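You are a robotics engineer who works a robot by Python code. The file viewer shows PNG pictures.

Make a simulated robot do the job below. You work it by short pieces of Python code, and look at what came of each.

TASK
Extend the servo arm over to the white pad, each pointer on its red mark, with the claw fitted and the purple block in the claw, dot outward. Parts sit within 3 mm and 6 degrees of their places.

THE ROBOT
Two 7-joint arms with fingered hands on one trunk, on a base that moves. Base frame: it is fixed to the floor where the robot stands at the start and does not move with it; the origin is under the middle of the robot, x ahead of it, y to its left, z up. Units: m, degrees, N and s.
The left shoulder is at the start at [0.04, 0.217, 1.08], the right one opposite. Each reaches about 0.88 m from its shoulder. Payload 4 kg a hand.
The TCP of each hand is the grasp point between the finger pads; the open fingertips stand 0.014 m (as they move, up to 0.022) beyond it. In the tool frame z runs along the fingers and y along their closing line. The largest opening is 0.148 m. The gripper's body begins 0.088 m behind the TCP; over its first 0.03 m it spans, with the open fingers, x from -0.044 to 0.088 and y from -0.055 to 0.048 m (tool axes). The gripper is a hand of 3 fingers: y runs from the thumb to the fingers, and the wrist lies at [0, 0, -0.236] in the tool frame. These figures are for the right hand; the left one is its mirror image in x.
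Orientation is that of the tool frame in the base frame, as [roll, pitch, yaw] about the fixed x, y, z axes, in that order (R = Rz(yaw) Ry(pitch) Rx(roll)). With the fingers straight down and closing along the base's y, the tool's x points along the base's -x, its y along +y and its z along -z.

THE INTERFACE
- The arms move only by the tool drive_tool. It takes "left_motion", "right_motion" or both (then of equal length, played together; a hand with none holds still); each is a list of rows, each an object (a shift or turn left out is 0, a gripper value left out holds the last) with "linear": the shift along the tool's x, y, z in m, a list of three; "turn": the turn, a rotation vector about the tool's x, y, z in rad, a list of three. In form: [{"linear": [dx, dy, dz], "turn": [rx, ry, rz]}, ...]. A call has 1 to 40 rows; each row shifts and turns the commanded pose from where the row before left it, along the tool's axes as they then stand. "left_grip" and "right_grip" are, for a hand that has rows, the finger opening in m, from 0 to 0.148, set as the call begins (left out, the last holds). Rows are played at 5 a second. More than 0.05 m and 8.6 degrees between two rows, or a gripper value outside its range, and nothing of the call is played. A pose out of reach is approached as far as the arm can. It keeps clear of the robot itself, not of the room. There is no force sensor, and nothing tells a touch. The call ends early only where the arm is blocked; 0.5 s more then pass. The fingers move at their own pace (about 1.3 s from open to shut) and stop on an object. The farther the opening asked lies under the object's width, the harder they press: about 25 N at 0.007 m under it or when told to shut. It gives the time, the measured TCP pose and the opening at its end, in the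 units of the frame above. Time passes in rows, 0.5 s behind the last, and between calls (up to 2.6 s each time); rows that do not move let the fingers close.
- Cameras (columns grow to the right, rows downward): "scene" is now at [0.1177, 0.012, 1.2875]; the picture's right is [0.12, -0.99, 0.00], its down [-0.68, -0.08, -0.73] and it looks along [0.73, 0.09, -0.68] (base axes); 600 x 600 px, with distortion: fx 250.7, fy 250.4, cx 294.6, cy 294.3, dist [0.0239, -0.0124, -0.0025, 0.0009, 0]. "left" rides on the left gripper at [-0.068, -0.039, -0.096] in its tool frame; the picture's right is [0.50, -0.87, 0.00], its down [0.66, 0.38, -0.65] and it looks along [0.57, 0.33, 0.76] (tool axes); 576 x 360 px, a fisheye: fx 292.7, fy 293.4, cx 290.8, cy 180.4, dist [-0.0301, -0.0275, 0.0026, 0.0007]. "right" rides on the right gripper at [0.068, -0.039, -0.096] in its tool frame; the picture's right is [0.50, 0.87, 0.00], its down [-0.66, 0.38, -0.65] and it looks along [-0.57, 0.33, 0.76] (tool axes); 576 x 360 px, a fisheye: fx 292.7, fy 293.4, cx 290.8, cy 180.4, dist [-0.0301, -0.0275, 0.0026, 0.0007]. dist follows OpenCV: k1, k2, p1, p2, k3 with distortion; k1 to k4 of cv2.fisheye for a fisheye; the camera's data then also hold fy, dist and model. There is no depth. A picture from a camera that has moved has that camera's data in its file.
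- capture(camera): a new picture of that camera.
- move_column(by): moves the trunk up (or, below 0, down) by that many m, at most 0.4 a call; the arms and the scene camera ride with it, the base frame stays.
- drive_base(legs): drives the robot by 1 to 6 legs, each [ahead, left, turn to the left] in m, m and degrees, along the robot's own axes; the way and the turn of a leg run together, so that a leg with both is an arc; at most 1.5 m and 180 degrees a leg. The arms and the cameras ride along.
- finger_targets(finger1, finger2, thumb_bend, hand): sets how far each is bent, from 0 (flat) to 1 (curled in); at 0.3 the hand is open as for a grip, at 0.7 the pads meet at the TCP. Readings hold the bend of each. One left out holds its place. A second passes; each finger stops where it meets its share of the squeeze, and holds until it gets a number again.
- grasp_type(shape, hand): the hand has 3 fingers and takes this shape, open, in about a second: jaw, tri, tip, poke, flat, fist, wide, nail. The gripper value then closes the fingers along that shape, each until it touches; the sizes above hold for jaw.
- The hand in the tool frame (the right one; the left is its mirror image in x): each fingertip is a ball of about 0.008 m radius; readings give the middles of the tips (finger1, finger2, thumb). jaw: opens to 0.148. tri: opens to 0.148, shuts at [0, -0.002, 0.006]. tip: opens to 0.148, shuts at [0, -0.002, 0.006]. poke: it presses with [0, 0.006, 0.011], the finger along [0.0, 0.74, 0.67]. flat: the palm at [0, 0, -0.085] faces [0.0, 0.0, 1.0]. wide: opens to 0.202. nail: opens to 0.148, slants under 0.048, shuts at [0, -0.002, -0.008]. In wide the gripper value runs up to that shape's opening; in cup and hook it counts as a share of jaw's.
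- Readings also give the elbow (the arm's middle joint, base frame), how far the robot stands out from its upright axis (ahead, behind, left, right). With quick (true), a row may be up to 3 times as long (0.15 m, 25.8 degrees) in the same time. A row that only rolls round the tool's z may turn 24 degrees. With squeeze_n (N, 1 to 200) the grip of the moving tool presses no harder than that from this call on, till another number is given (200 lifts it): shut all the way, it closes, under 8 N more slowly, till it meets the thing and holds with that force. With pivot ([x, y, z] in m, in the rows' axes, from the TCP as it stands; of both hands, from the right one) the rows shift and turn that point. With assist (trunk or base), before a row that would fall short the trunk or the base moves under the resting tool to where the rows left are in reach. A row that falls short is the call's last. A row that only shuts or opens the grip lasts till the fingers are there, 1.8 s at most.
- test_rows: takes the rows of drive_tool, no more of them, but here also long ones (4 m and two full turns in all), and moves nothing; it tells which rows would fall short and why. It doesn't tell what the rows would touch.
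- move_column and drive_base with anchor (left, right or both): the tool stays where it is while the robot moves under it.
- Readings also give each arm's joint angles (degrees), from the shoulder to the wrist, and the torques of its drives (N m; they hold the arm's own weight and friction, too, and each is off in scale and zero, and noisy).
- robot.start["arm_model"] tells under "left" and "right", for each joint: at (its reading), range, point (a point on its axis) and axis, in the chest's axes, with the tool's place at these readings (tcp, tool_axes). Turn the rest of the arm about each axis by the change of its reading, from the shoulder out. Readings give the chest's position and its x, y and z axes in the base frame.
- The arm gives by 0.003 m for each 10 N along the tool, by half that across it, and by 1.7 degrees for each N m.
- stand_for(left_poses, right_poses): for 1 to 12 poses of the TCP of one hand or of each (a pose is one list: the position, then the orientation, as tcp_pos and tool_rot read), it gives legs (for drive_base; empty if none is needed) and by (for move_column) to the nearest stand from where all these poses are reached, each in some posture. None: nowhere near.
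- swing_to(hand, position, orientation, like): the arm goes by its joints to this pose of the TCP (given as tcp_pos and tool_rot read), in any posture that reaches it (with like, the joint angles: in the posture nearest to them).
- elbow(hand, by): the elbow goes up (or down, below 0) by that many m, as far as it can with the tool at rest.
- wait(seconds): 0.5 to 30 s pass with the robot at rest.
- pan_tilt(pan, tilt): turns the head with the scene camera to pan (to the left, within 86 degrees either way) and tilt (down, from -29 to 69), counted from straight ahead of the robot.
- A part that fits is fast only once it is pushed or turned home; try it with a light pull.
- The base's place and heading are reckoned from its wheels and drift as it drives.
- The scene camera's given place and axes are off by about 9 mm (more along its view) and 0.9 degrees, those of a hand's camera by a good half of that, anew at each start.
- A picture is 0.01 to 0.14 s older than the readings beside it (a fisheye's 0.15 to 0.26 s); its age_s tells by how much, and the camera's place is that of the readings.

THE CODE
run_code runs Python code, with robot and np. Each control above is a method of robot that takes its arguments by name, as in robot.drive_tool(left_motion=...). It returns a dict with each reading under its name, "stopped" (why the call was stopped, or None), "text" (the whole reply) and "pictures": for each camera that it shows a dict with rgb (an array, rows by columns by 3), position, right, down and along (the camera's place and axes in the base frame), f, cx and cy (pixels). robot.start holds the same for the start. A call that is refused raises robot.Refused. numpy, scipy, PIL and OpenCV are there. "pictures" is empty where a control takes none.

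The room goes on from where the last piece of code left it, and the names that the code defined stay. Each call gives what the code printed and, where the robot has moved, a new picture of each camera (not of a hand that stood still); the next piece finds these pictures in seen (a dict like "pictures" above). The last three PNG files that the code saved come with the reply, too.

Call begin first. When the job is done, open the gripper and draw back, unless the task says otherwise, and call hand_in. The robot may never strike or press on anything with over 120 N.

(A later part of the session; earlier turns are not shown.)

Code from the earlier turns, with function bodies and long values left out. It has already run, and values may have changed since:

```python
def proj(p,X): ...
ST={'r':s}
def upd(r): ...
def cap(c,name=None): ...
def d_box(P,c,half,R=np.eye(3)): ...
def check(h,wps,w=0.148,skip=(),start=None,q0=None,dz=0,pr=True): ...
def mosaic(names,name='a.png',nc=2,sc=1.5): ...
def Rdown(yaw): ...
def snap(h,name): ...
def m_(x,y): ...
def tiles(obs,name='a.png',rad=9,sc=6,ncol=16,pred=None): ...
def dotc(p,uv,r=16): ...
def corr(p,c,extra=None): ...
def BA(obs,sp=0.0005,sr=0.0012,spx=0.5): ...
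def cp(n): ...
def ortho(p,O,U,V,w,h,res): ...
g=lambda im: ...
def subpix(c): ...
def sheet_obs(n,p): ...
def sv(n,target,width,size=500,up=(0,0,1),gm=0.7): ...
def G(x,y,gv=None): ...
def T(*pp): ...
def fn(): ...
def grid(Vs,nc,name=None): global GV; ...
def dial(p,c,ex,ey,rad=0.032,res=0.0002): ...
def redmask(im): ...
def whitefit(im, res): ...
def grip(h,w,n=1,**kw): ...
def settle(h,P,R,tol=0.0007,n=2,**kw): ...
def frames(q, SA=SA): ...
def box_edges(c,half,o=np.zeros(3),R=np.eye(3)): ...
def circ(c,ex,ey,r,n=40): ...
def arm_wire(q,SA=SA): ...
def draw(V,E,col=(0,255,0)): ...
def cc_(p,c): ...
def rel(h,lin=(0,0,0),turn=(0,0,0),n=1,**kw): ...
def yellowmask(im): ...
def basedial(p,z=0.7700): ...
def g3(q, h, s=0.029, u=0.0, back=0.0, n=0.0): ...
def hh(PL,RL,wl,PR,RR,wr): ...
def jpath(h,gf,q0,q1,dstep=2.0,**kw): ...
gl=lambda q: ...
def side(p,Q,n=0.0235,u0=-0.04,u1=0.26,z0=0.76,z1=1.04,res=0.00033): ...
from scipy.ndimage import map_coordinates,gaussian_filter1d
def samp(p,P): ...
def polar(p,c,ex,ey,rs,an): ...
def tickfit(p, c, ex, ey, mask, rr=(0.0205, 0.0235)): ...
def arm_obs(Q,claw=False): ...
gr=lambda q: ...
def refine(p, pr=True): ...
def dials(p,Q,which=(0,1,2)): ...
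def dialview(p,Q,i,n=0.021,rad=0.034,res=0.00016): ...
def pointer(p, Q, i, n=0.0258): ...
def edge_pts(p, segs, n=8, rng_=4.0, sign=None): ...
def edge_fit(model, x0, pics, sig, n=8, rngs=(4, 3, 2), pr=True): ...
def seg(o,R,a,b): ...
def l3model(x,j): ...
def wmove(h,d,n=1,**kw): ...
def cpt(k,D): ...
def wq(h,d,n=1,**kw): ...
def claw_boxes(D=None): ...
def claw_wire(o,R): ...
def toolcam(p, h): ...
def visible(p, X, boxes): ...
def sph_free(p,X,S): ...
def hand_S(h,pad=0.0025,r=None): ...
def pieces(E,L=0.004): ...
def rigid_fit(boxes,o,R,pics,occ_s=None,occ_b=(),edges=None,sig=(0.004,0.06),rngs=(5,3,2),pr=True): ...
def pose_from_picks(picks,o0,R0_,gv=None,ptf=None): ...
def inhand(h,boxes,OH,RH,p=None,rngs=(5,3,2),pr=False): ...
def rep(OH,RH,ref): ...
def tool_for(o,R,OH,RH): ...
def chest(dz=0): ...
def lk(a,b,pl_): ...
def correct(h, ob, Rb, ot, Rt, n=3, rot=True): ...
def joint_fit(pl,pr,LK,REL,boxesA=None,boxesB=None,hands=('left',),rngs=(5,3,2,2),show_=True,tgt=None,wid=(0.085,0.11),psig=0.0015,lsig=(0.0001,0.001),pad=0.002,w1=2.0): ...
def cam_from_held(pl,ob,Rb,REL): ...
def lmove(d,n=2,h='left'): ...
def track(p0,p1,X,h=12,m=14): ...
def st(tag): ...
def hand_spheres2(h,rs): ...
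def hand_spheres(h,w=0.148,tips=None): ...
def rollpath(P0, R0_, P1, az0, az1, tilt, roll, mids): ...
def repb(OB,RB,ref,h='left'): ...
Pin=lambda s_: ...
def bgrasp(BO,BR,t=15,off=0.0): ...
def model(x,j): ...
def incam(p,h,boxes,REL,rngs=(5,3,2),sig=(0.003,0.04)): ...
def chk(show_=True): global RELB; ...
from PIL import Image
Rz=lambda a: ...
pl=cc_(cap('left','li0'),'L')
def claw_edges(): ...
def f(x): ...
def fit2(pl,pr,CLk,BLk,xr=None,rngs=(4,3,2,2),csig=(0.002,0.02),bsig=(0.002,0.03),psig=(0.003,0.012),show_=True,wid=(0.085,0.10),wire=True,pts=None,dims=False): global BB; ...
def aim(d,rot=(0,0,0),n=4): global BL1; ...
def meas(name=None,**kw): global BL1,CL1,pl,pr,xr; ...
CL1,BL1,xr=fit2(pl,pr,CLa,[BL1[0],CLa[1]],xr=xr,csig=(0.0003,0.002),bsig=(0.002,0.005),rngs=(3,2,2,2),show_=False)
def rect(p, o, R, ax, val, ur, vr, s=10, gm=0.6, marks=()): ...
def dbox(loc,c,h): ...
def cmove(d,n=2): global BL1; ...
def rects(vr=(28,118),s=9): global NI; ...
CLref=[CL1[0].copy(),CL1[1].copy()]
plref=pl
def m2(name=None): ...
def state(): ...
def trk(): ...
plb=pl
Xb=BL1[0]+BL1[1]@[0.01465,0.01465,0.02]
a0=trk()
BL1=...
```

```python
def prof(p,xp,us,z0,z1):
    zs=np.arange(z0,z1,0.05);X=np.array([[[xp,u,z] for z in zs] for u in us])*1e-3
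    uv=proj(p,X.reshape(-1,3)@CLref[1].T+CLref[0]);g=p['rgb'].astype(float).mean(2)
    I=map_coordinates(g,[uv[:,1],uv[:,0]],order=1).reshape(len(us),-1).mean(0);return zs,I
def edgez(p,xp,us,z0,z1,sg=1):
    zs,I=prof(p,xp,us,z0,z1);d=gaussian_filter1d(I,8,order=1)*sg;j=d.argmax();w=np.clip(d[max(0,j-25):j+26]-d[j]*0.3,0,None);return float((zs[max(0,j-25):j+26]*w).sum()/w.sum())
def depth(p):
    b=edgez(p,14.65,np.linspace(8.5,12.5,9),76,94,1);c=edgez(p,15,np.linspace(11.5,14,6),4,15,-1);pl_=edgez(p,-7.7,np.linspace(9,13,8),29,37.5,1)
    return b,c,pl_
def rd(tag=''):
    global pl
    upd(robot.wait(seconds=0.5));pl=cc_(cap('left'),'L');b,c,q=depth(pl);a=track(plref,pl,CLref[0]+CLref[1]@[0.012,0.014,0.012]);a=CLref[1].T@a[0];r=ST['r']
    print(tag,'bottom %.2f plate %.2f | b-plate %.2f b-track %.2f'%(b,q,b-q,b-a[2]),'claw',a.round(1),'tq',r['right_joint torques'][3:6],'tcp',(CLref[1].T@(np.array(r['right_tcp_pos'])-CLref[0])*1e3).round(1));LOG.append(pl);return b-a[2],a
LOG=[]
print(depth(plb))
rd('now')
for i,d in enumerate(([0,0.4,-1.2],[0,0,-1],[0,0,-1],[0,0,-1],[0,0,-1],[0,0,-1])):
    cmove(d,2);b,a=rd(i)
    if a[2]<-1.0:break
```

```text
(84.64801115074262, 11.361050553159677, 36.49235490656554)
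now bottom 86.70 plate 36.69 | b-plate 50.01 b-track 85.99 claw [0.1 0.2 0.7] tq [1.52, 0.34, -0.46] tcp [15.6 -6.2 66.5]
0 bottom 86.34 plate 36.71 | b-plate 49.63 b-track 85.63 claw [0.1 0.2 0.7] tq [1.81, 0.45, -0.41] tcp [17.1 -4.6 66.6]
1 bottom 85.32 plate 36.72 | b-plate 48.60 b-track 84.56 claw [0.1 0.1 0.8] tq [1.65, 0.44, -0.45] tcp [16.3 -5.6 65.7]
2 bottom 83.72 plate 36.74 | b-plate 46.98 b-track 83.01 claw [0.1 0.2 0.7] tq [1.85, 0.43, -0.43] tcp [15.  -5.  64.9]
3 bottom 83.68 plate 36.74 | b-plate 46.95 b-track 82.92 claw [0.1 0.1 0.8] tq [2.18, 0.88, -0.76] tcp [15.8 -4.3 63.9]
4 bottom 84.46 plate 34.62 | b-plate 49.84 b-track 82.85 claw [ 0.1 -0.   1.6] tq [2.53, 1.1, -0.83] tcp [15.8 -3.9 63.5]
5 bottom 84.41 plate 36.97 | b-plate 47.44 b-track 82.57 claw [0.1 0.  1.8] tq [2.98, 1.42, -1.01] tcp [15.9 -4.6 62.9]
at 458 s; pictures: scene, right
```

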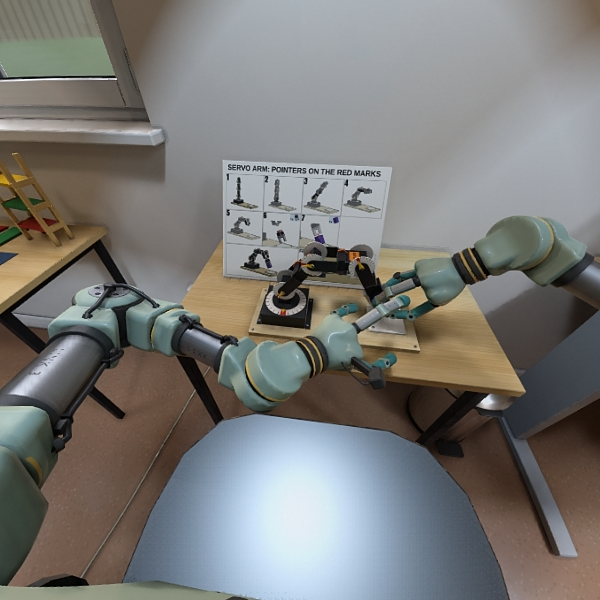

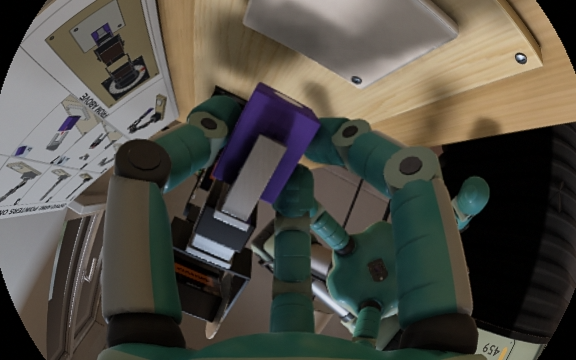

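```python
def rd(tag=''):
    global pl
    upd(robot.wait(seconds=0.5));pl=cc_(cap('left'),'L');b,c,q=depth(pl);a=track(plref,pl,CLref[0]+CLref[1]@[0.012,0.014,0.012]);a=CLref[1].T@a[0];r=ST['r']
    s=track(plref,pl,np.array([0.645,-0.195,0.731]));s2=track(plref,pl,np.array([0.83,-0.10,0.73]))
    print(tag,'bottom %.2f | b-track %.2f'%(b,b-a[2]),'claw',a.round(1),'board',s and (CLref[1].T@s[0]).round(1),s2 and (CLref[1].T@s2[0]).round(1),'tq',r['right_joint torques'][3:6],'tcp',(CLref[1].T@(np.array(r['right_tcp_pos'])-CLref[0])*1e3).round(1));LOG.append(pl);return b-a[2],a
b0,a0=rd('now')
for i in range(4):
    cmove([0,0,-1],2);b,a=rd(i)
    if a[2]<a0[2]-2.0:break
pr=cc_(cap('right'),'R')
ims=[rect(p,*CLref,0,5.4,(28,-28),(15,105),9) for p in (LOG[3],LOG[6],LOG[-1])];Image.fromarray(np.hstack(ims)).save('rect_a.png')
```

```text
now bottom 84.34 | b-track 82.46 claw [0.2 0.1 1.9] board [ 0.6 -0.4  0.4] [0.3 0.1 0.9] tq [2.87, 1.49, -1.05] tcp [15.9 -4.5 62.7]
0 bottom 84.06 | b-track 82.86 claw [0.1 0.1 1.2] board [ 0.6 -0.4  0.5] [0.3 0.3 0.8] tq [2.89, 1.42, -1.16] tcp [15.1 -4.6 63.1]
1 bottom 83.64 | b-track 82.64 claw [ 0.1 -0.1  1. ] board [ 0.7 -0.4  0.5] [ 0.3 -0.2  0.9] tq [2.88, 1.52, -1.16] tcp [16.  -5.2 61.7]
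2 bottom 83.23 | b-track 82.59 claw [-0.  -0.3  0.6] board [ 0.7 -0.5  0.4] [ 0.3 -0.6  1.2] tq [3.06, 1.61, -1.17] tcp [15.  -4.1 61.1]
3 bottom 83.15 | b-track 82.73 claw [-0.  -0.3  0.4] board [ 0.6 -0.4  0.4] [ 0.3 -0.5  1.1] tq [3.19, 1.74, -1.23] tcp [16.6 -4.4 59.1]
at 463 s; pictures: scene, rect_a.png
```

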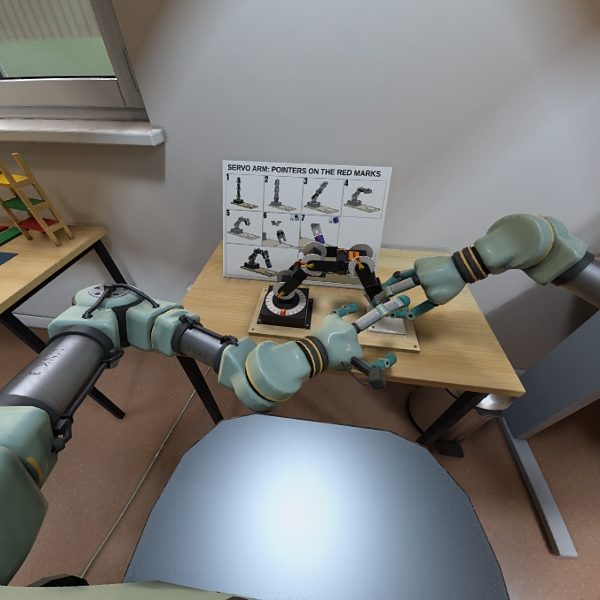

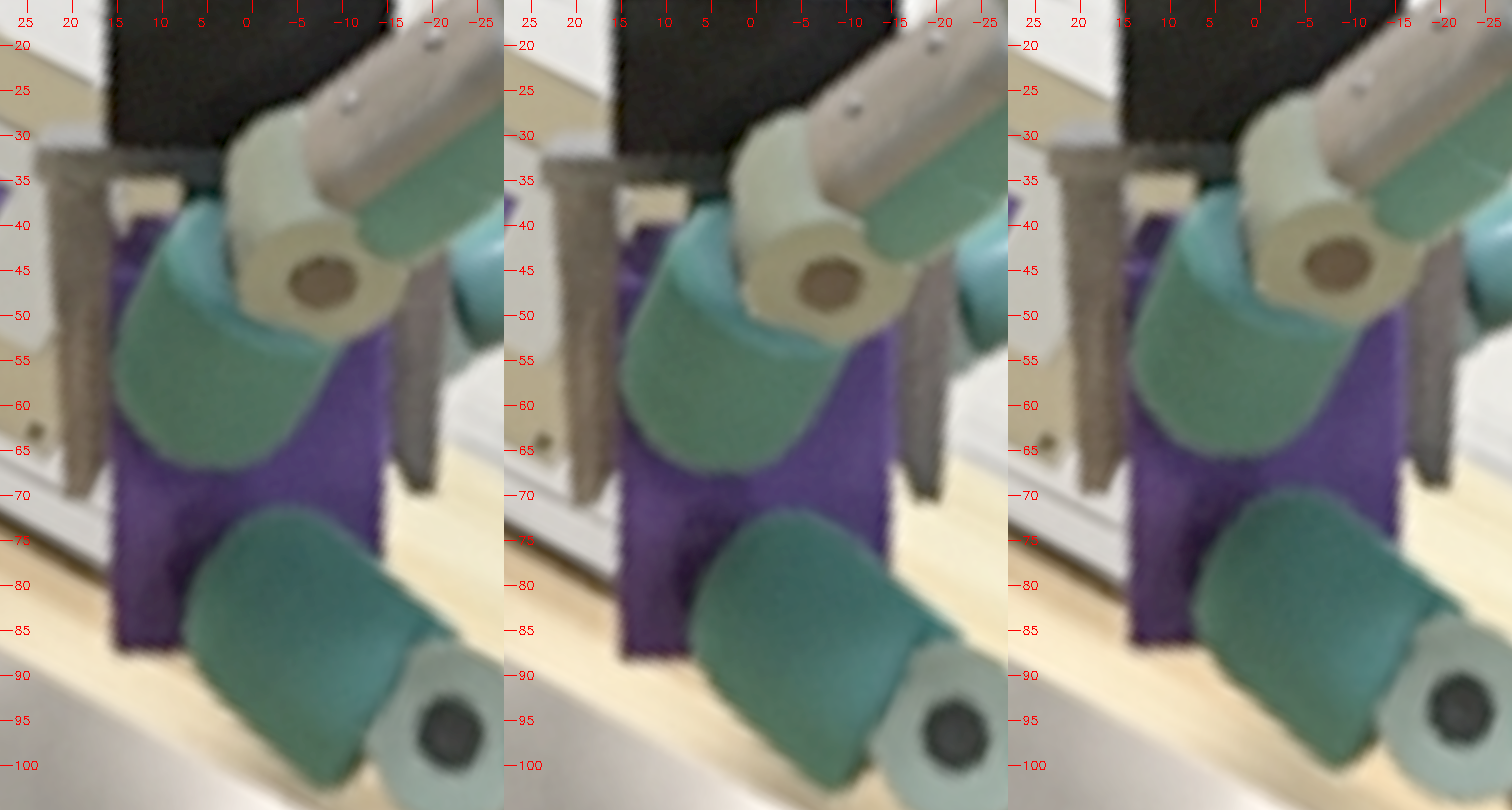

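```python
for i in range(8):
    tq=ST['r']['right_joint torques']
    if tq[4]<0.2 and tq[5]>-0.25:break
    cmove([0,0,1.5 if tq[4]>0.8 else 0.7],2);b,a=rd(i)
```

```text
0 bottom 83.18 | b-track 82.89 claw [-0.  -0.3  0.3] board [ 0.6 -0.4  0.4] [ 0.3 -0.5  1.1] tq [2.84, 1.49, -1.06] tcp [16.3 -5.3 59.5]
1 bottom 83.24 | b-track 83.00 claw [-0.  -0.2  0.2] board [ 0.6 -0.4  0.4] [ 0.3 -0.5  1.1] tq [2.21, 1.06, -0.77] tcp [16.3 -5.2 59.7]
2 bottom 83.27 | b-track 83.03 claw [-0.  -0.2  0.2] board [ 0.6 -0.5  0.4] [ 0.3 -0.4  1. ] tq [1.89, 0.62, -0.47] tcp [16.6 -4.9 60.9]
3 bottom 83.96 | b-track 83.51 claw [-0.   0.   0.4] board [ 0.6 -0.4  0.4] [ 0.3 -0.2  0.9] tq [1.35, 0.5, -0.33] tcp [17.2 -4.9 61.1]
4 bottom 84.33 | b-track 83.85 claw [-0.   0.2  0.5] board [ 0.7 -0.4  0.5] [ 0.3 -0.   0.8] tq [1.67, 0.46, -0.44] tcp [15.7 -4.4 62.4]
5 bottom 85.30 | b-track 84.51 claw [0.1 0.4 0.8] board [ 0.6 -0.4  0.4] [0.3 0.8 0.5] tq [1.75, 0.42, -0.3] tcp [16.  -3.3 63.2]
6 bottom 85.64 | b-track 84.68 claw [0.1 0.5 1. ] board [ 0.7 -0.4  0.4] [0.3 1.3 0.2] tq [1.81, 0.48, -0.36] tcp [16.  -3.2 63.2]
7 bottom 86.46 | b-track 85.33 claw [0.1 0.6 1.1] board [ 0.7 -0.4  0.4] [0.3 1.3 0.2] tq [1.58, 0.38, -0.45] tcp [16.1 -3.7 65.4]
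at 472 s; pictures: scene, right
```

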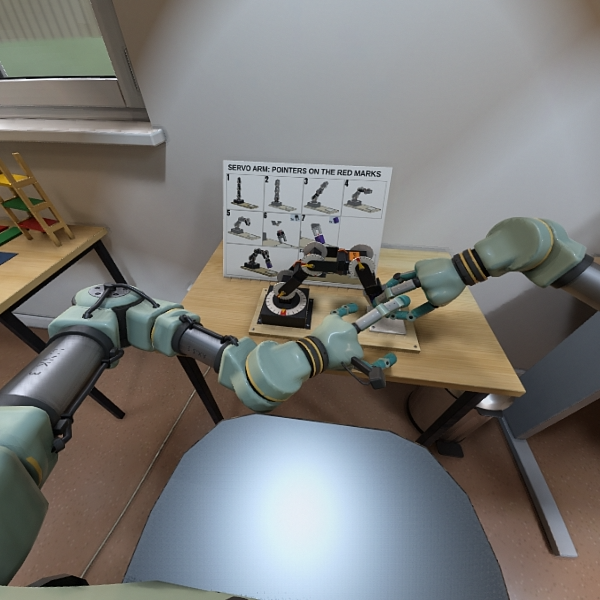

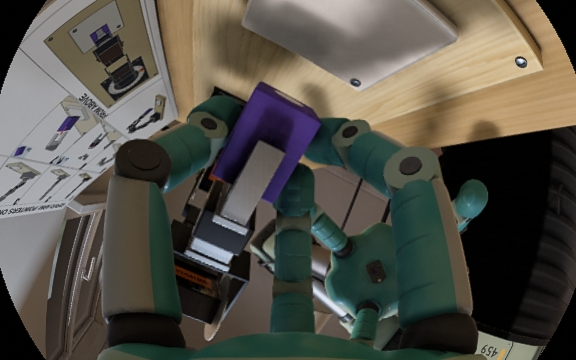

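```python
CL1=[CLref[0]+CLref[1]@[0,0.0005,0.001],CLref[1].copy()];BL1=[CL1[0]+CL1[1]@[0,0,0.0646],CL1[1].copy()];xr=np.zeros(6)
meas('ri6',csig=(0.0007,0.003),bsig=(0.002,0.02),rngs=(4,3,2,2),wid=(0.085,0.085))
rects(vr=(15,105))
```

```text
block in claw mm [-1.7 -0.4 64. ] top [-1.6 -0.1 44. ] deg [ 0.8 -0.3 -0.4] | claw moved [0.6 0.3 0.2] [-0.1  0.1 -0.2] | cam [-0.1  3.5 -0.3] [ 1.8  -0.47  0.03] [196, 222]
at 473 s; pictures: scene, p072.png, rect8.png
```

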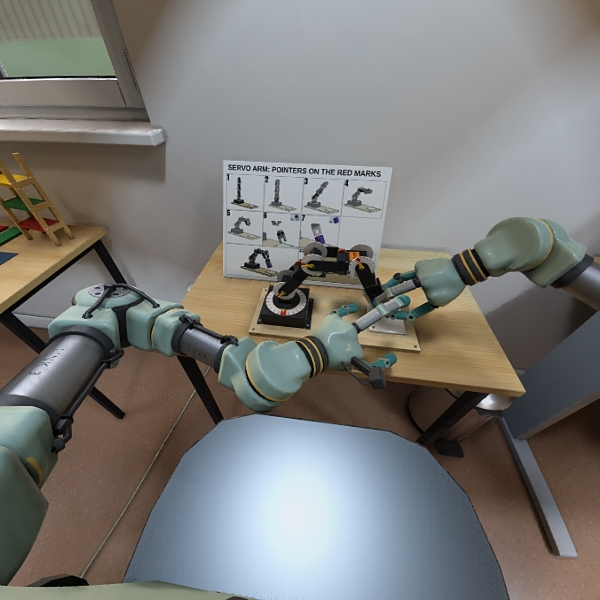

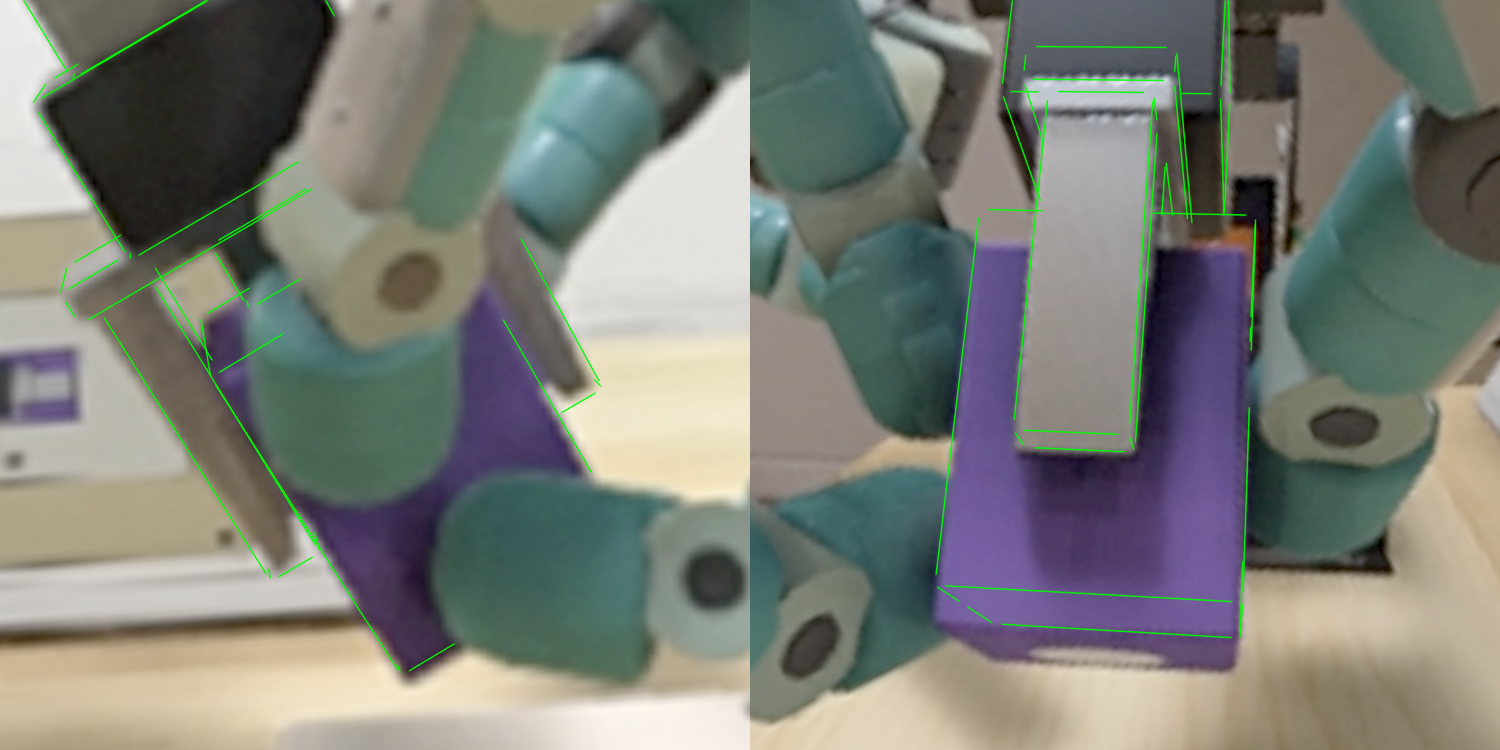

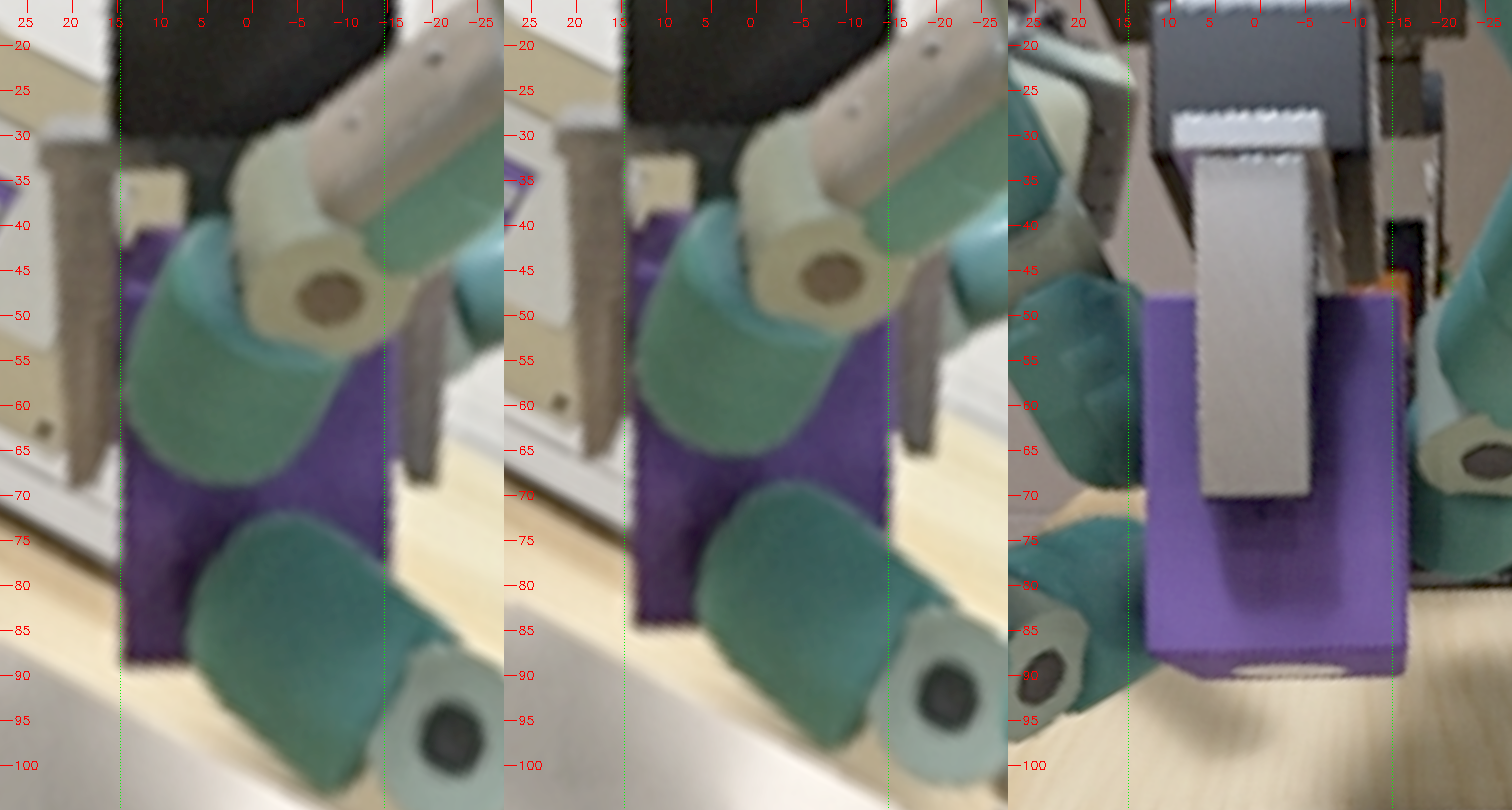

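```python
BL1=[CL1[0]+CL1[1]@[-0.0015,-0.0004,0.0646],CL1[1].copy()]
cmove([0,0.3,10],5);cmove([1.3,0.1,10],5)
xr=np.r_[np.array([0.5,1.2,1.8])*1e-3,np.radians([-0.3,-1.1,-0.3])]
meas('ri7',csig=(0.0007,0.003),bsig=(0.002,0.02),rngs=(5,4,3,2,2),wid=(0.095,0.10))
rects(vr=(25,115))
```

```text
block in claw mm [ 1.5 -0.6 84.9] top [ 1.4 -0.3 64.9] deg [ 0.8  0.1 -0.9] | claw moved [ 0.6 -0.1 -0.1] [-0.1 -0.2 -0.1] | cam [0.2 0.9 1.1] [-0.22 -1.25  0.08] [244, 276]
at 476 s; pictures: scene, right, p073.png, rect9.png
```

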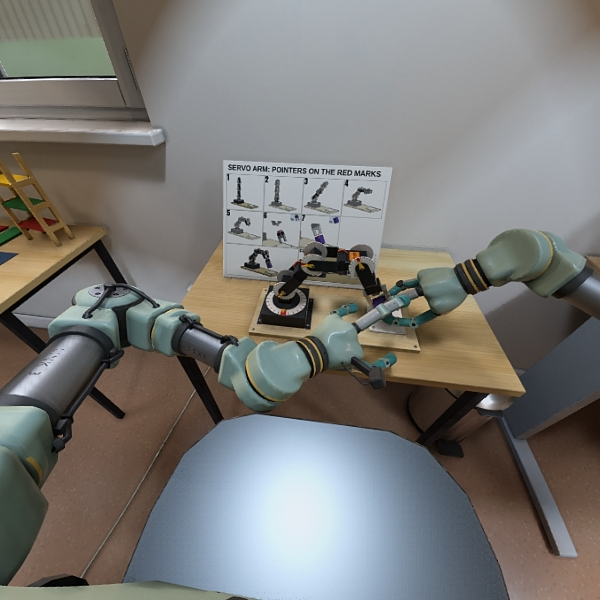

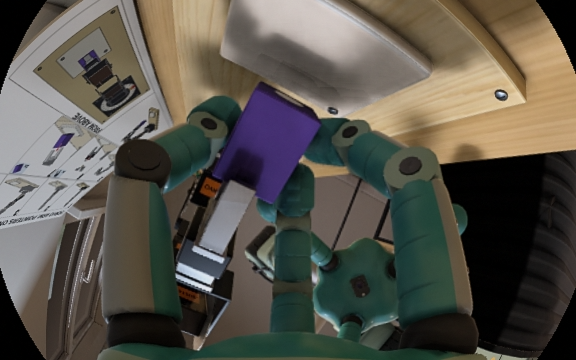

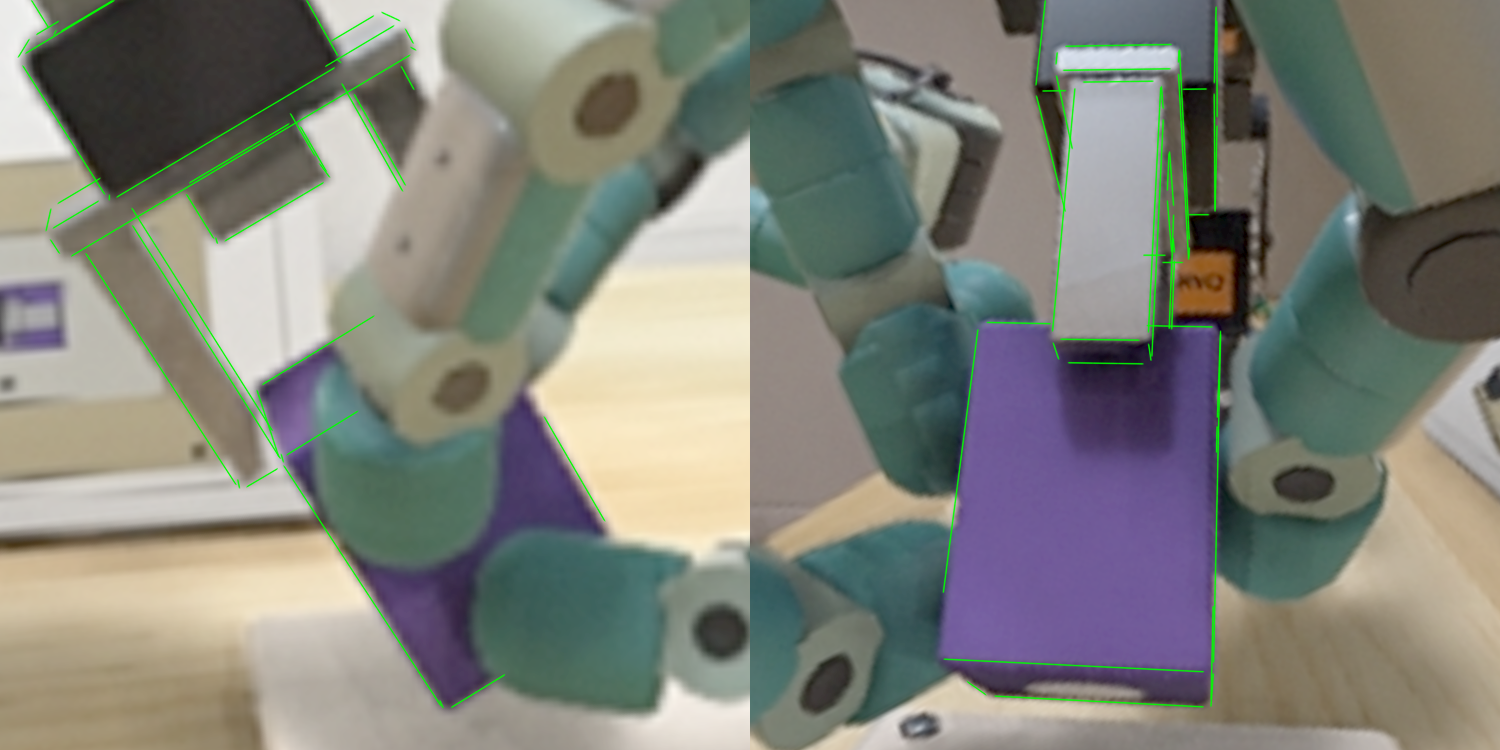

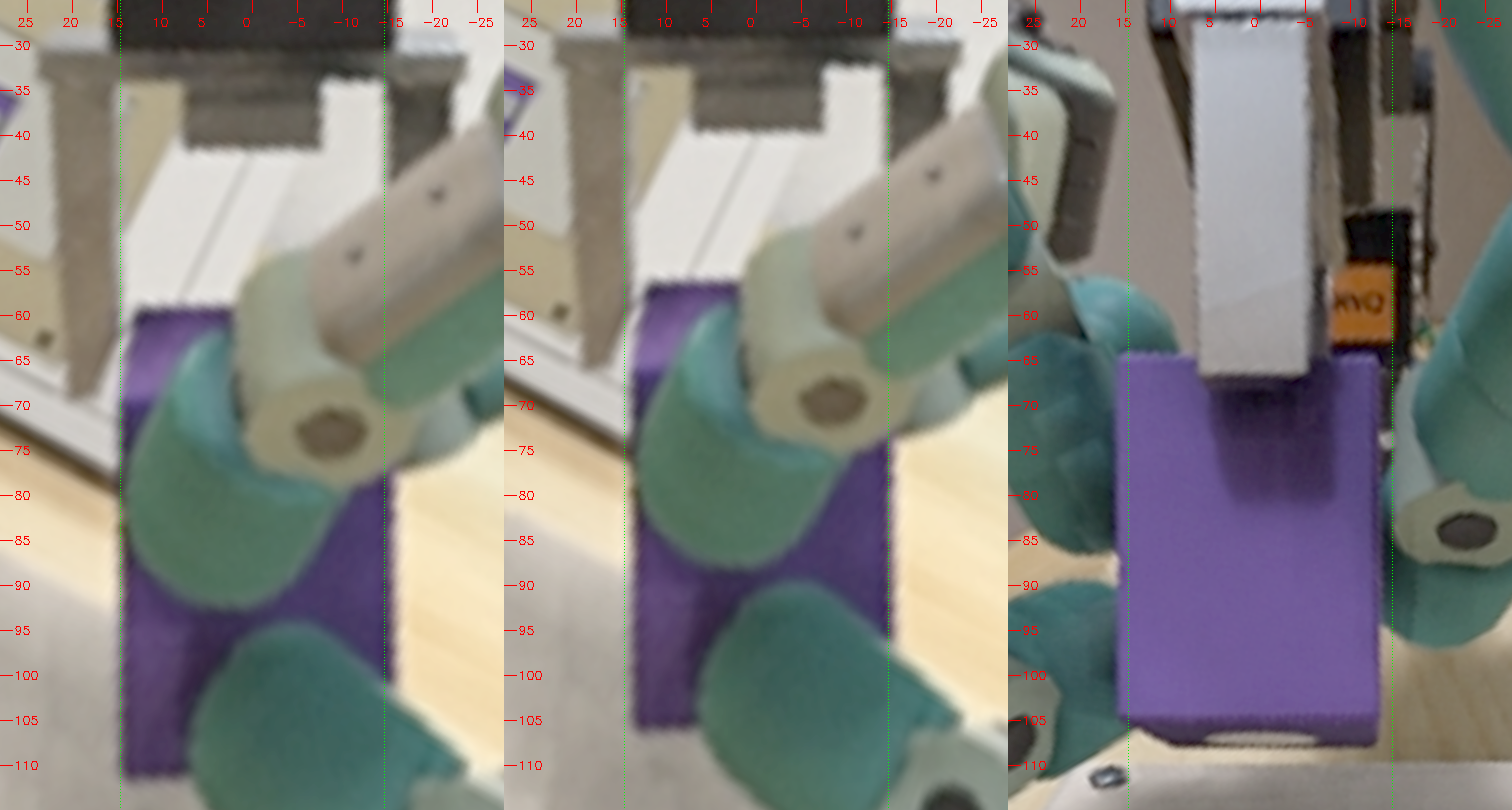

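```python
def m3(name=None,**kw):
    global xr
    xr=0.5*xr+0.5*np.r_[np.array([0.,1.0,1.8])*1e-3,np.radians([-0.4,-0.9,-0.3])]
    meas(name,csig=(0.0007,0.003),bsig=(0.002,0.01),rngs=(5,4,3,2,2),**{'show_':False,**kw})
    return CL1[1].T@(BL1[0]-CL1[0])*1e3
aim([0.5,0,80],(0,0,0),n=4);db=m3()
for z in (74,69,65.5):
    cmove([-db[0]*0.7,-db[1]*0.7,z-db[2]],3);db=m3()
rects(vr=(15,105))
```

```text
right [0.6901, -0.1303, 0.7858] [-175.2, 45.1, -91.7] w 0.0278 J [71.6, 50.2, -67.8, 101.4, -94.2, 73.3, 26.9] el [0.456, -0.4808, 0.9129]
block in claw mm [ 0.8 -0.1 80.2] top [ 0.9 -0.1 60.2] deg [-0.2 -0.2  0.1] | claw moved [ 0.3 -0.1 -0.1] [ 0.  -0.1 -0.1] | cam [-0.3  1.2  1.1] [-0.26 -0.86 -0.07] [221, 276]
block in claw mm [-1.   0.2 73.6] top [-0.9  0.2 53.6] deg [-0.1 -0.1  0.1] | claw moved [-0.1  0.2  0.1] [-0.  -0.1 -0.1] | cam [1.4 0.5 1.1] [-0.34 -0.78 -0.21] [202, 285]
block in claw mm [-0.7 -0.  68.5] top [-1.2 -0.1 48.5] deg [-0.3  1.4  0.5] | claw moved [-0.3  0.1  0.1] [-0.  -0.1 -0.1] | cam [-0.6 -0.3  2. ] [-0.56 -0.84 -0.48] [198, 265]
block in claw mm [ 0.8 -0.2 65.5] top [-0.1 -0.5 45.5] deg [-0.9  2.5  0.3] | claw moved [-0.5  0.   0. ] [ 0. -0. -0.] | cam [-2.  -1.   1.8] [-0.67 -0.76 -0.18] [194, 252]
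at 482 s; pictures: scene, right, rect10.png
```

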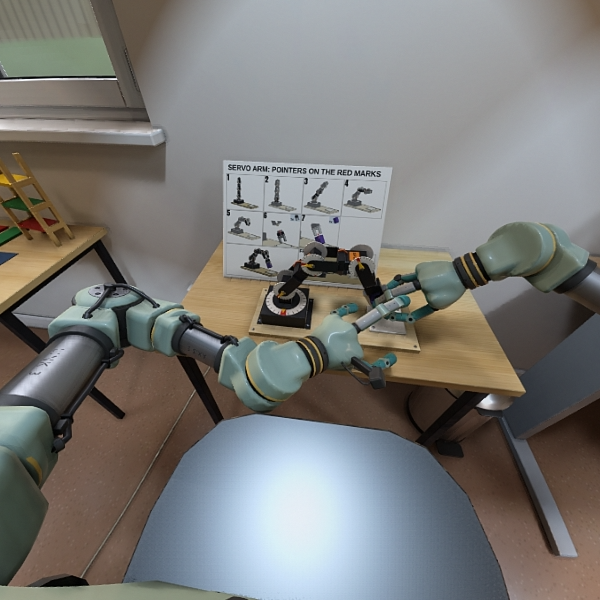

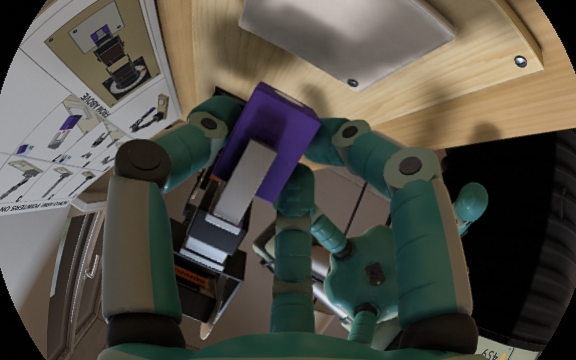

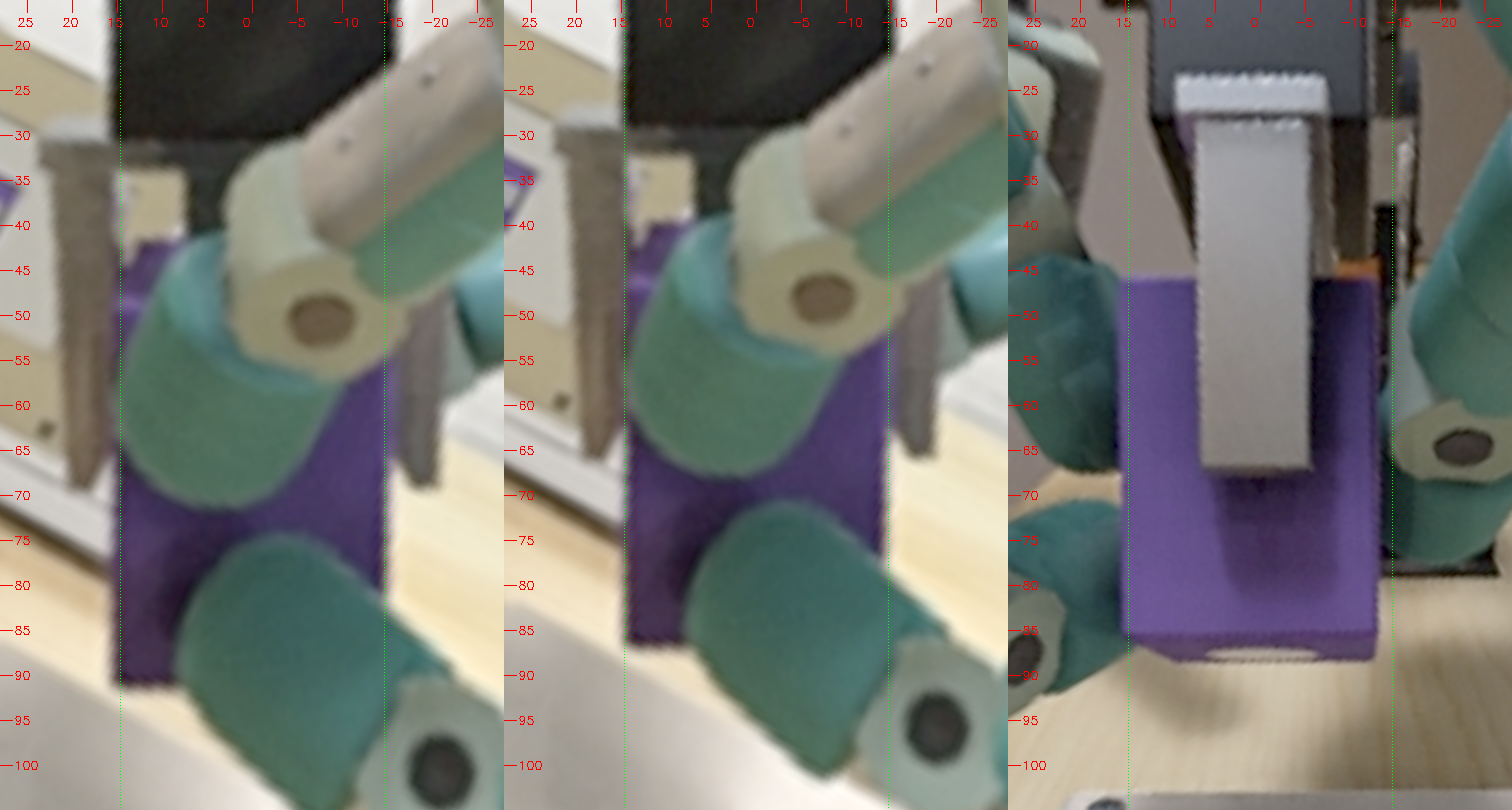

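```python
def xoff(p):
    xs=np.arange(22,-22,-0.05);out=[]
    def line(z0,z1):
        X=np.array([[[x,-14.65,z] for x in xs] for z in np.linspace(z0,z1,12)])*1e-3;uv=proj(p,X.reshape(-1,3)@CL1[1].T+CL1[0])
        I=np.stack([map_coordinates(p['rgb'][...,c].astype(float),[uv[:,1],uv[:,0]],order=1).reshape(12,-1).mean(0) for c in range(3)],-1);return I
    def pk(d,lo,hi):
        m=(xs>lo)&(xs<hi);j=np.where(m)[0][d[m].argmax()];sl=slice(max(0,j-20),j+21);w=np.clip(d[sl]-0.3*d[j],0,None);return float((xs[sl]*w).sum()/w.sum())
    for z0,z1 in((50,58),(72,80)):
        I=line(z0,z1);pu=(I[:,0]+I[:,2])/2-I[:,1];d=gaussian_filter1d(pu,8,order=1);out.append((pk(d,11,19),pk(-d,-19,-11)))
    I=line(52,62);d=gaussian_filter1d(I[:,1],8,order=1);j=(pk(d,3.5,10),pk(-d,-9,-2.5))
    c=[np.mean(o) for o in out];print('   block',np.round(out,1).tolist(),'jaw',np.round(j,1),'offset top/bottom %.2f %.2f'%(c[0]-np.mean(j)+1,c[1]-np.mean(j)+1));return np.mean(c)-np.mean(j)+1
def rd2(tag=''):
    global pr
    b,a=rd(tag);pr=cc_(cap('right'),'R');x=xoff(corr(pr,xr));print('   tips',ST['r']['right_fingertips']);return b,a,x
x=xoff(corr(pr,xr))
cmove([-x*0.7,0.1,-1.0],2);b,a,x=rd2(0)
```

```text
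block [[15.8, -13.4], [15.5, -13.1]] jaw [ 6.8 -5.3] offset top/bottom 1.43 1.37
0 bottom 87.77 | b-track 86.55 claw [0.1 0.7 1.2] board [ 0.6 -0.4  0.4] [ 0.3  2.  -0.2] tq [1.75, 0.41, -0.48] tcp [16.9 -3.  65.1]
   block [[14.1, -14.9], [13.7, -14.7]] jaw [ 6. -6.] offset top/bottom 0.57 0.47
   tips [[0.0125, 0.006, 0.0048], [-0.0099, 0.0058, 0.0042], [0.0001, -0.0348, 0.011]]
at 483 s; pictures: scene
```

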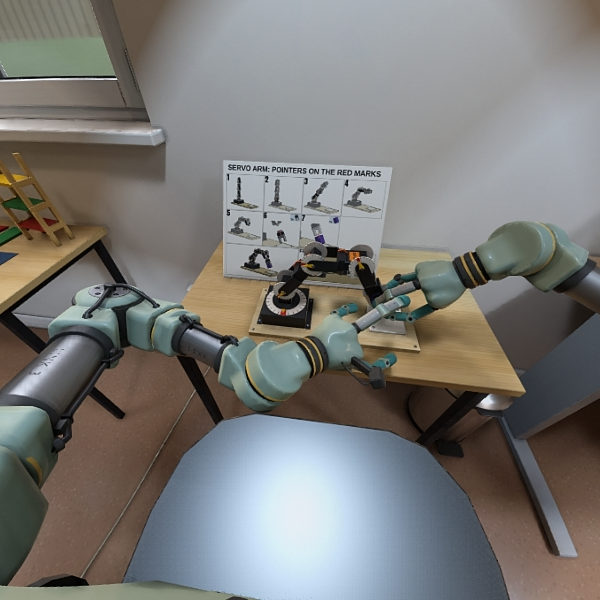

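```python
for i in range(8):
    cmove([-x*0.5 if b>83.6 else 0,0,-1.0],2);b,a,x=rd2(i)
    tq=ST['r']['right_joint torques']
    if tq[4]>1.15:break
```

```text
0 bottom 86.31 | b-track 85.04 claw [0.1 0.6 1.3] board [ 0.7 -0.4  0.5] [ 0.3  2.  -0.2] tq [1.72, 0.43, -0.5] tcp [17.  -3.2 64.2]
   block [[13.7, -15.3], [13.3, -15.2]] jaw [ 6.4 -5.6] offset top/bottom -0.19 -0.33
   tips [[0.0125, 0.006, 0.0048], [-0.0099, 0.0058, 0.0042], [0.0001, -0.0348, 0.011]]
1 bottom 85.69 | b-track 84.29 claw [0.2 0.8 1.4] board [ 0.7 -0.4  0.5] [ 0.3  2.2 -0.3] tq [1.77, 0.54, -0.5] tcp [16.8 -4.1 62.4]
   block [[13.8, -15.3], [13.4, -15.3]] jaw [ 6.2 -5.9] offset top/bottom 0.09 -0.09
   tips [[0.0125, 0.006, 0.0048], [-0.0099, 0.0058, 0.0042], [0.0001, -0.0348, 0.011]]
2 bottom 84.72 | b-track 83.59 claw [0.1 0.6 1.1] board [ 0.7 -0.4  0.5] [ 0.3  2.7 -0.6] tq [2.48, 0.92, -0.7] tcp [17.  -4.4 62.2]
   block [[13.0, -15.8], [12.8, -15.6]] jaw [ 5.5 -6.5] offset top/bottom 0.09 0.08
   tips [[0.0125, 0.006, 0.0048], [-0.0099, 0.0058, 0.0042], [0.0001, -0.0348, 0.011]]
3 bottom 84.69 | b-track 83.60 claw [0.1 0.7 1.1] board [ 0.6 -0.5  0.4] [ 0.3  2.4 -0.4] tq [2.45, 1.0, -0.78] tcp [17.1 -4.3 62.2]
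   block [[13.1, -15.7], [12.9, -15.5]] jaw [ 5.6 -6.4] offset top/bottom 0.08 0.07
   tips [[0.0125, 0.006, 0.0048], [-0.0099, 0.0058, 0.0042], [0.0001, -0.0348, 0.011]]
4 bottom 84.45 | b-track 83.32 claw [0.1 0.6 1.1] board [ 0.6 -0.4  0.4] [ 0.4  2.4 -0.4] tq [2.85, 1.36, -1.21] tcp [16.8 -4.4 61.6]
   block [[12.9, -16.0], [12.6, -15.8]] jaw [ 5.3 -6.7] offset top/bottom 0.10 0.08
   tips [[0.0125, 0.006, 0.0048], [-0.0092, 0.0064, 0.0045], [0.0001, -0.0348, 0.011]]
at 489 s; pictures: scene, right
```

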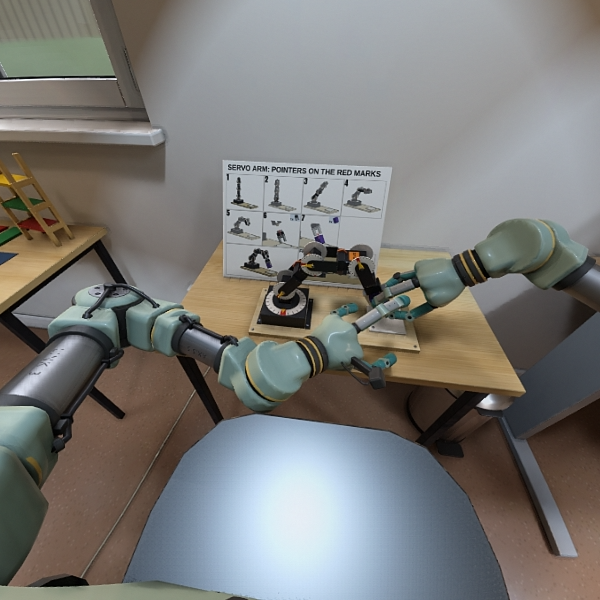

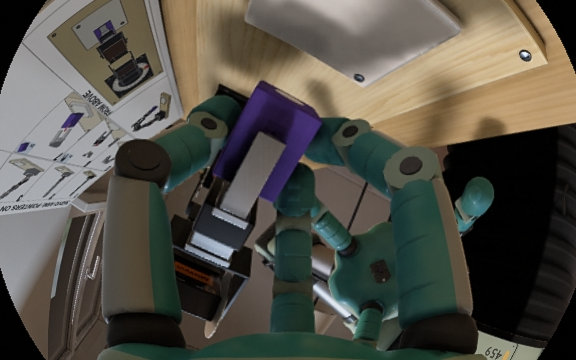

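```python
for i in range(9):
    tq=ST['r']['right_joint torques']
    if tq[4]<0.2 or tq[5]>-0.15 or b>84.6:break
    cmove([0,0,1.2 if tq[4]>0.85 else 0.6],2);b,a,x=rd2(i)
```

```text
0 bottom 84.32 | b-track 83.38 claw [0.1 0.8 0.9] board [ 0.6 -0.4  0.4] [ 0.4  2.5 -0.4] tq [2.62, 1.23, -1.01] tcp [17.8 -3.  61.5]
   block [[12.8, -16.0], [12.6, -15.8]] jaw [ 5.3 -6.7] offset top/bottom 0.14 0.09
   tips [[0.0125, 0.006, 0.0048], [-0.0092, 0.0064, 0.0045], [0.0001, -0.0348, 0.011]]
1 bottom 84.30 | b-track 83.31 claw [0.1 0.7 1. ] board [ 0.6 -0.4  0.4] [ 0.3  2.7 -0.6] tq [2.19, 0.7, -0.58] tcp [17.8 -2.9 61.9]
   block [[13.0, -16.0], [12.8, -15.9]] jaw [ 5.5 -6.7] offset top/bottom 0.12 0.06
   tips [[0.0125, 0.006, 0.0048], [-0.0092, 0.0064, 0.0045], [0.0001, -0.0348, 0.011]]
2 bottom 84.82 | b-track 83.40 claw [0.2 1.1 1.4] board [ 0.6 -0.4  0.4] [ 0.4  6.8 -2.8] tq [1.81, 0.32, -0.03] tcp [18.5 -2.8 62.2]
   block [[12.3, -16.3], [12.0, -16.2]] jaw [ 4.8 -7.2] offset top/bottom 0.20 0.12
   tips [[0.0125, 0.006, 0.0048], [-0.0098, 0.0074, 0.0035], [0.0001, -0.0348, 0.011]]
at 492 s; pictures: scene
```

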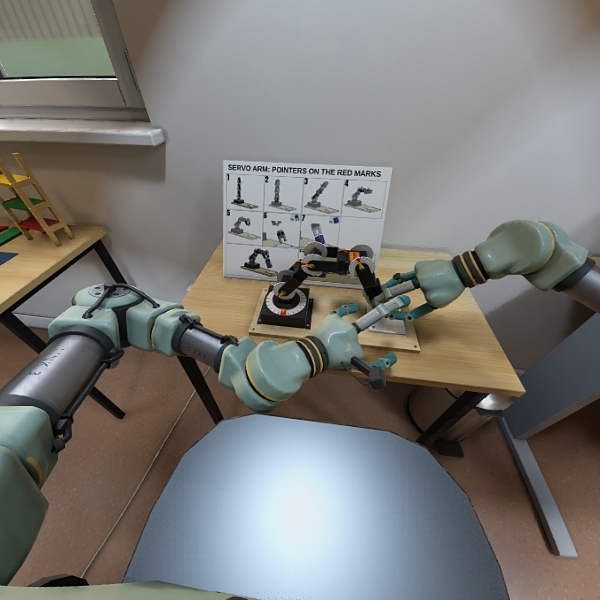

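```python
cmove([0,0,0.5],2);b,a,x=rd2('pull')
if b<83.9:
    cmove([0,0,-1.0],2);b,a,x=rd2('back')
print(ST['r']['right_bend'],ST['r']['right_joint torques'])
```

```text
pull bottom 85.18 | b-track 83.48 claw [0.2 1.1 1.7] board [ 0.7 -0.4  0.5] [ 0.4  7.1 -3. ] tq [1.84, 0.51, -0.08] tcp [18.  -2.8 63.6]
   block [[14.8, -13.9], [14.7, -13.8]] jaw [ 7.3 -4.7] offset top/bottom 0.13 0.10
   tips [[0.0125, 0.006, 0.0048], [-0.0098, 0.0074, 0.0035], [0.0001, -0.0348, 0.011]]
back bottom 85.20 | b-track 83.46 claw [0.2 1.  1.7] board [ 0.6 -0.4  0.5] [ 0.4  6.2 -2.5] tq [2.59, 0.97, -0.62] tcp [18.  -2.6 63.4]
   block [[14.9, -13.9], [14.7, -13.7]] jaw [ 7.4 -4.6] offset top/bottom 0.12 0.11
   tips [[0.0125, 0.006, 0.0048], [-0.0098, 0.0074, 0.0035], [0.0001, -0.0348, 0.011]]
[0.68, 0.69, 0.61] [15.36, 1.31, 5.63, 2.59, 0.97, -0.62, -0.06]
at 494 s; pictures: scene
```

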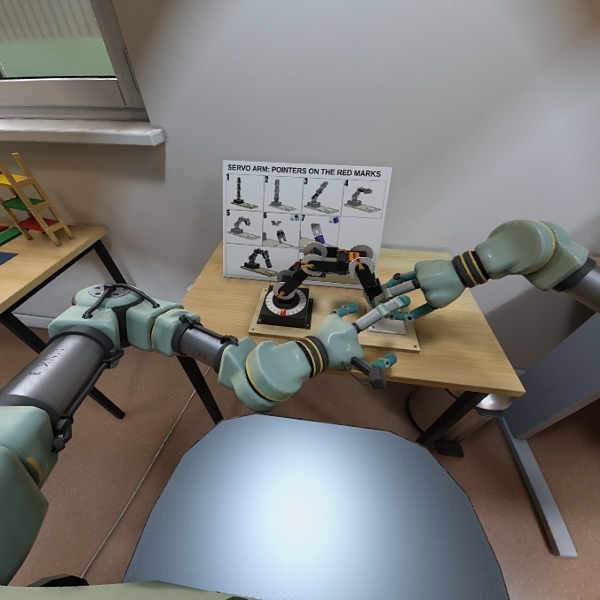

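```python
r=upd(robot.finger_targets(finger1=0.65,finger2=0.655,thumb_bend=0.565,hand='right'));print(r['right_bend'],r['right_fingertips'])
b,a,x=rd2('eased')
t=CL1[0]+CL1[1][:,2]*0.055
grid([sv(pl,t,0.11,750,gm=0.6),sv(corr(pr,xr),t,0.11,750,gm=0.6)],2)
```

```text
[0.65, 0.65, 0.56] [[0.0155, 0.0092, 0.0058], [-0.0155, 0.0088, 0.0054], [-0.0005, -0.0352, 0.006]]
eased bottom 86.65 | b-track 84.84 claw [0.3 1.5 1.8] board [ 0.7 -0.4  0.5] [ 0.4  6.7 -2.8] tq [1.86, 0.38, -0.58] tcp [17.8 -1.8 60.6]
   block [[17.5, -11.5], [17.6, -11.4]] jaw [10.4 -1.9] offset top/bottom -0.20 -0.16
   tips [[0.0146, 0.009, 0.0055], [-0.0153, 0.0091, 0.0054], [-0.0001, -0.0328, 0.006]]
at 496 s; pictures: scene, p074.png
```

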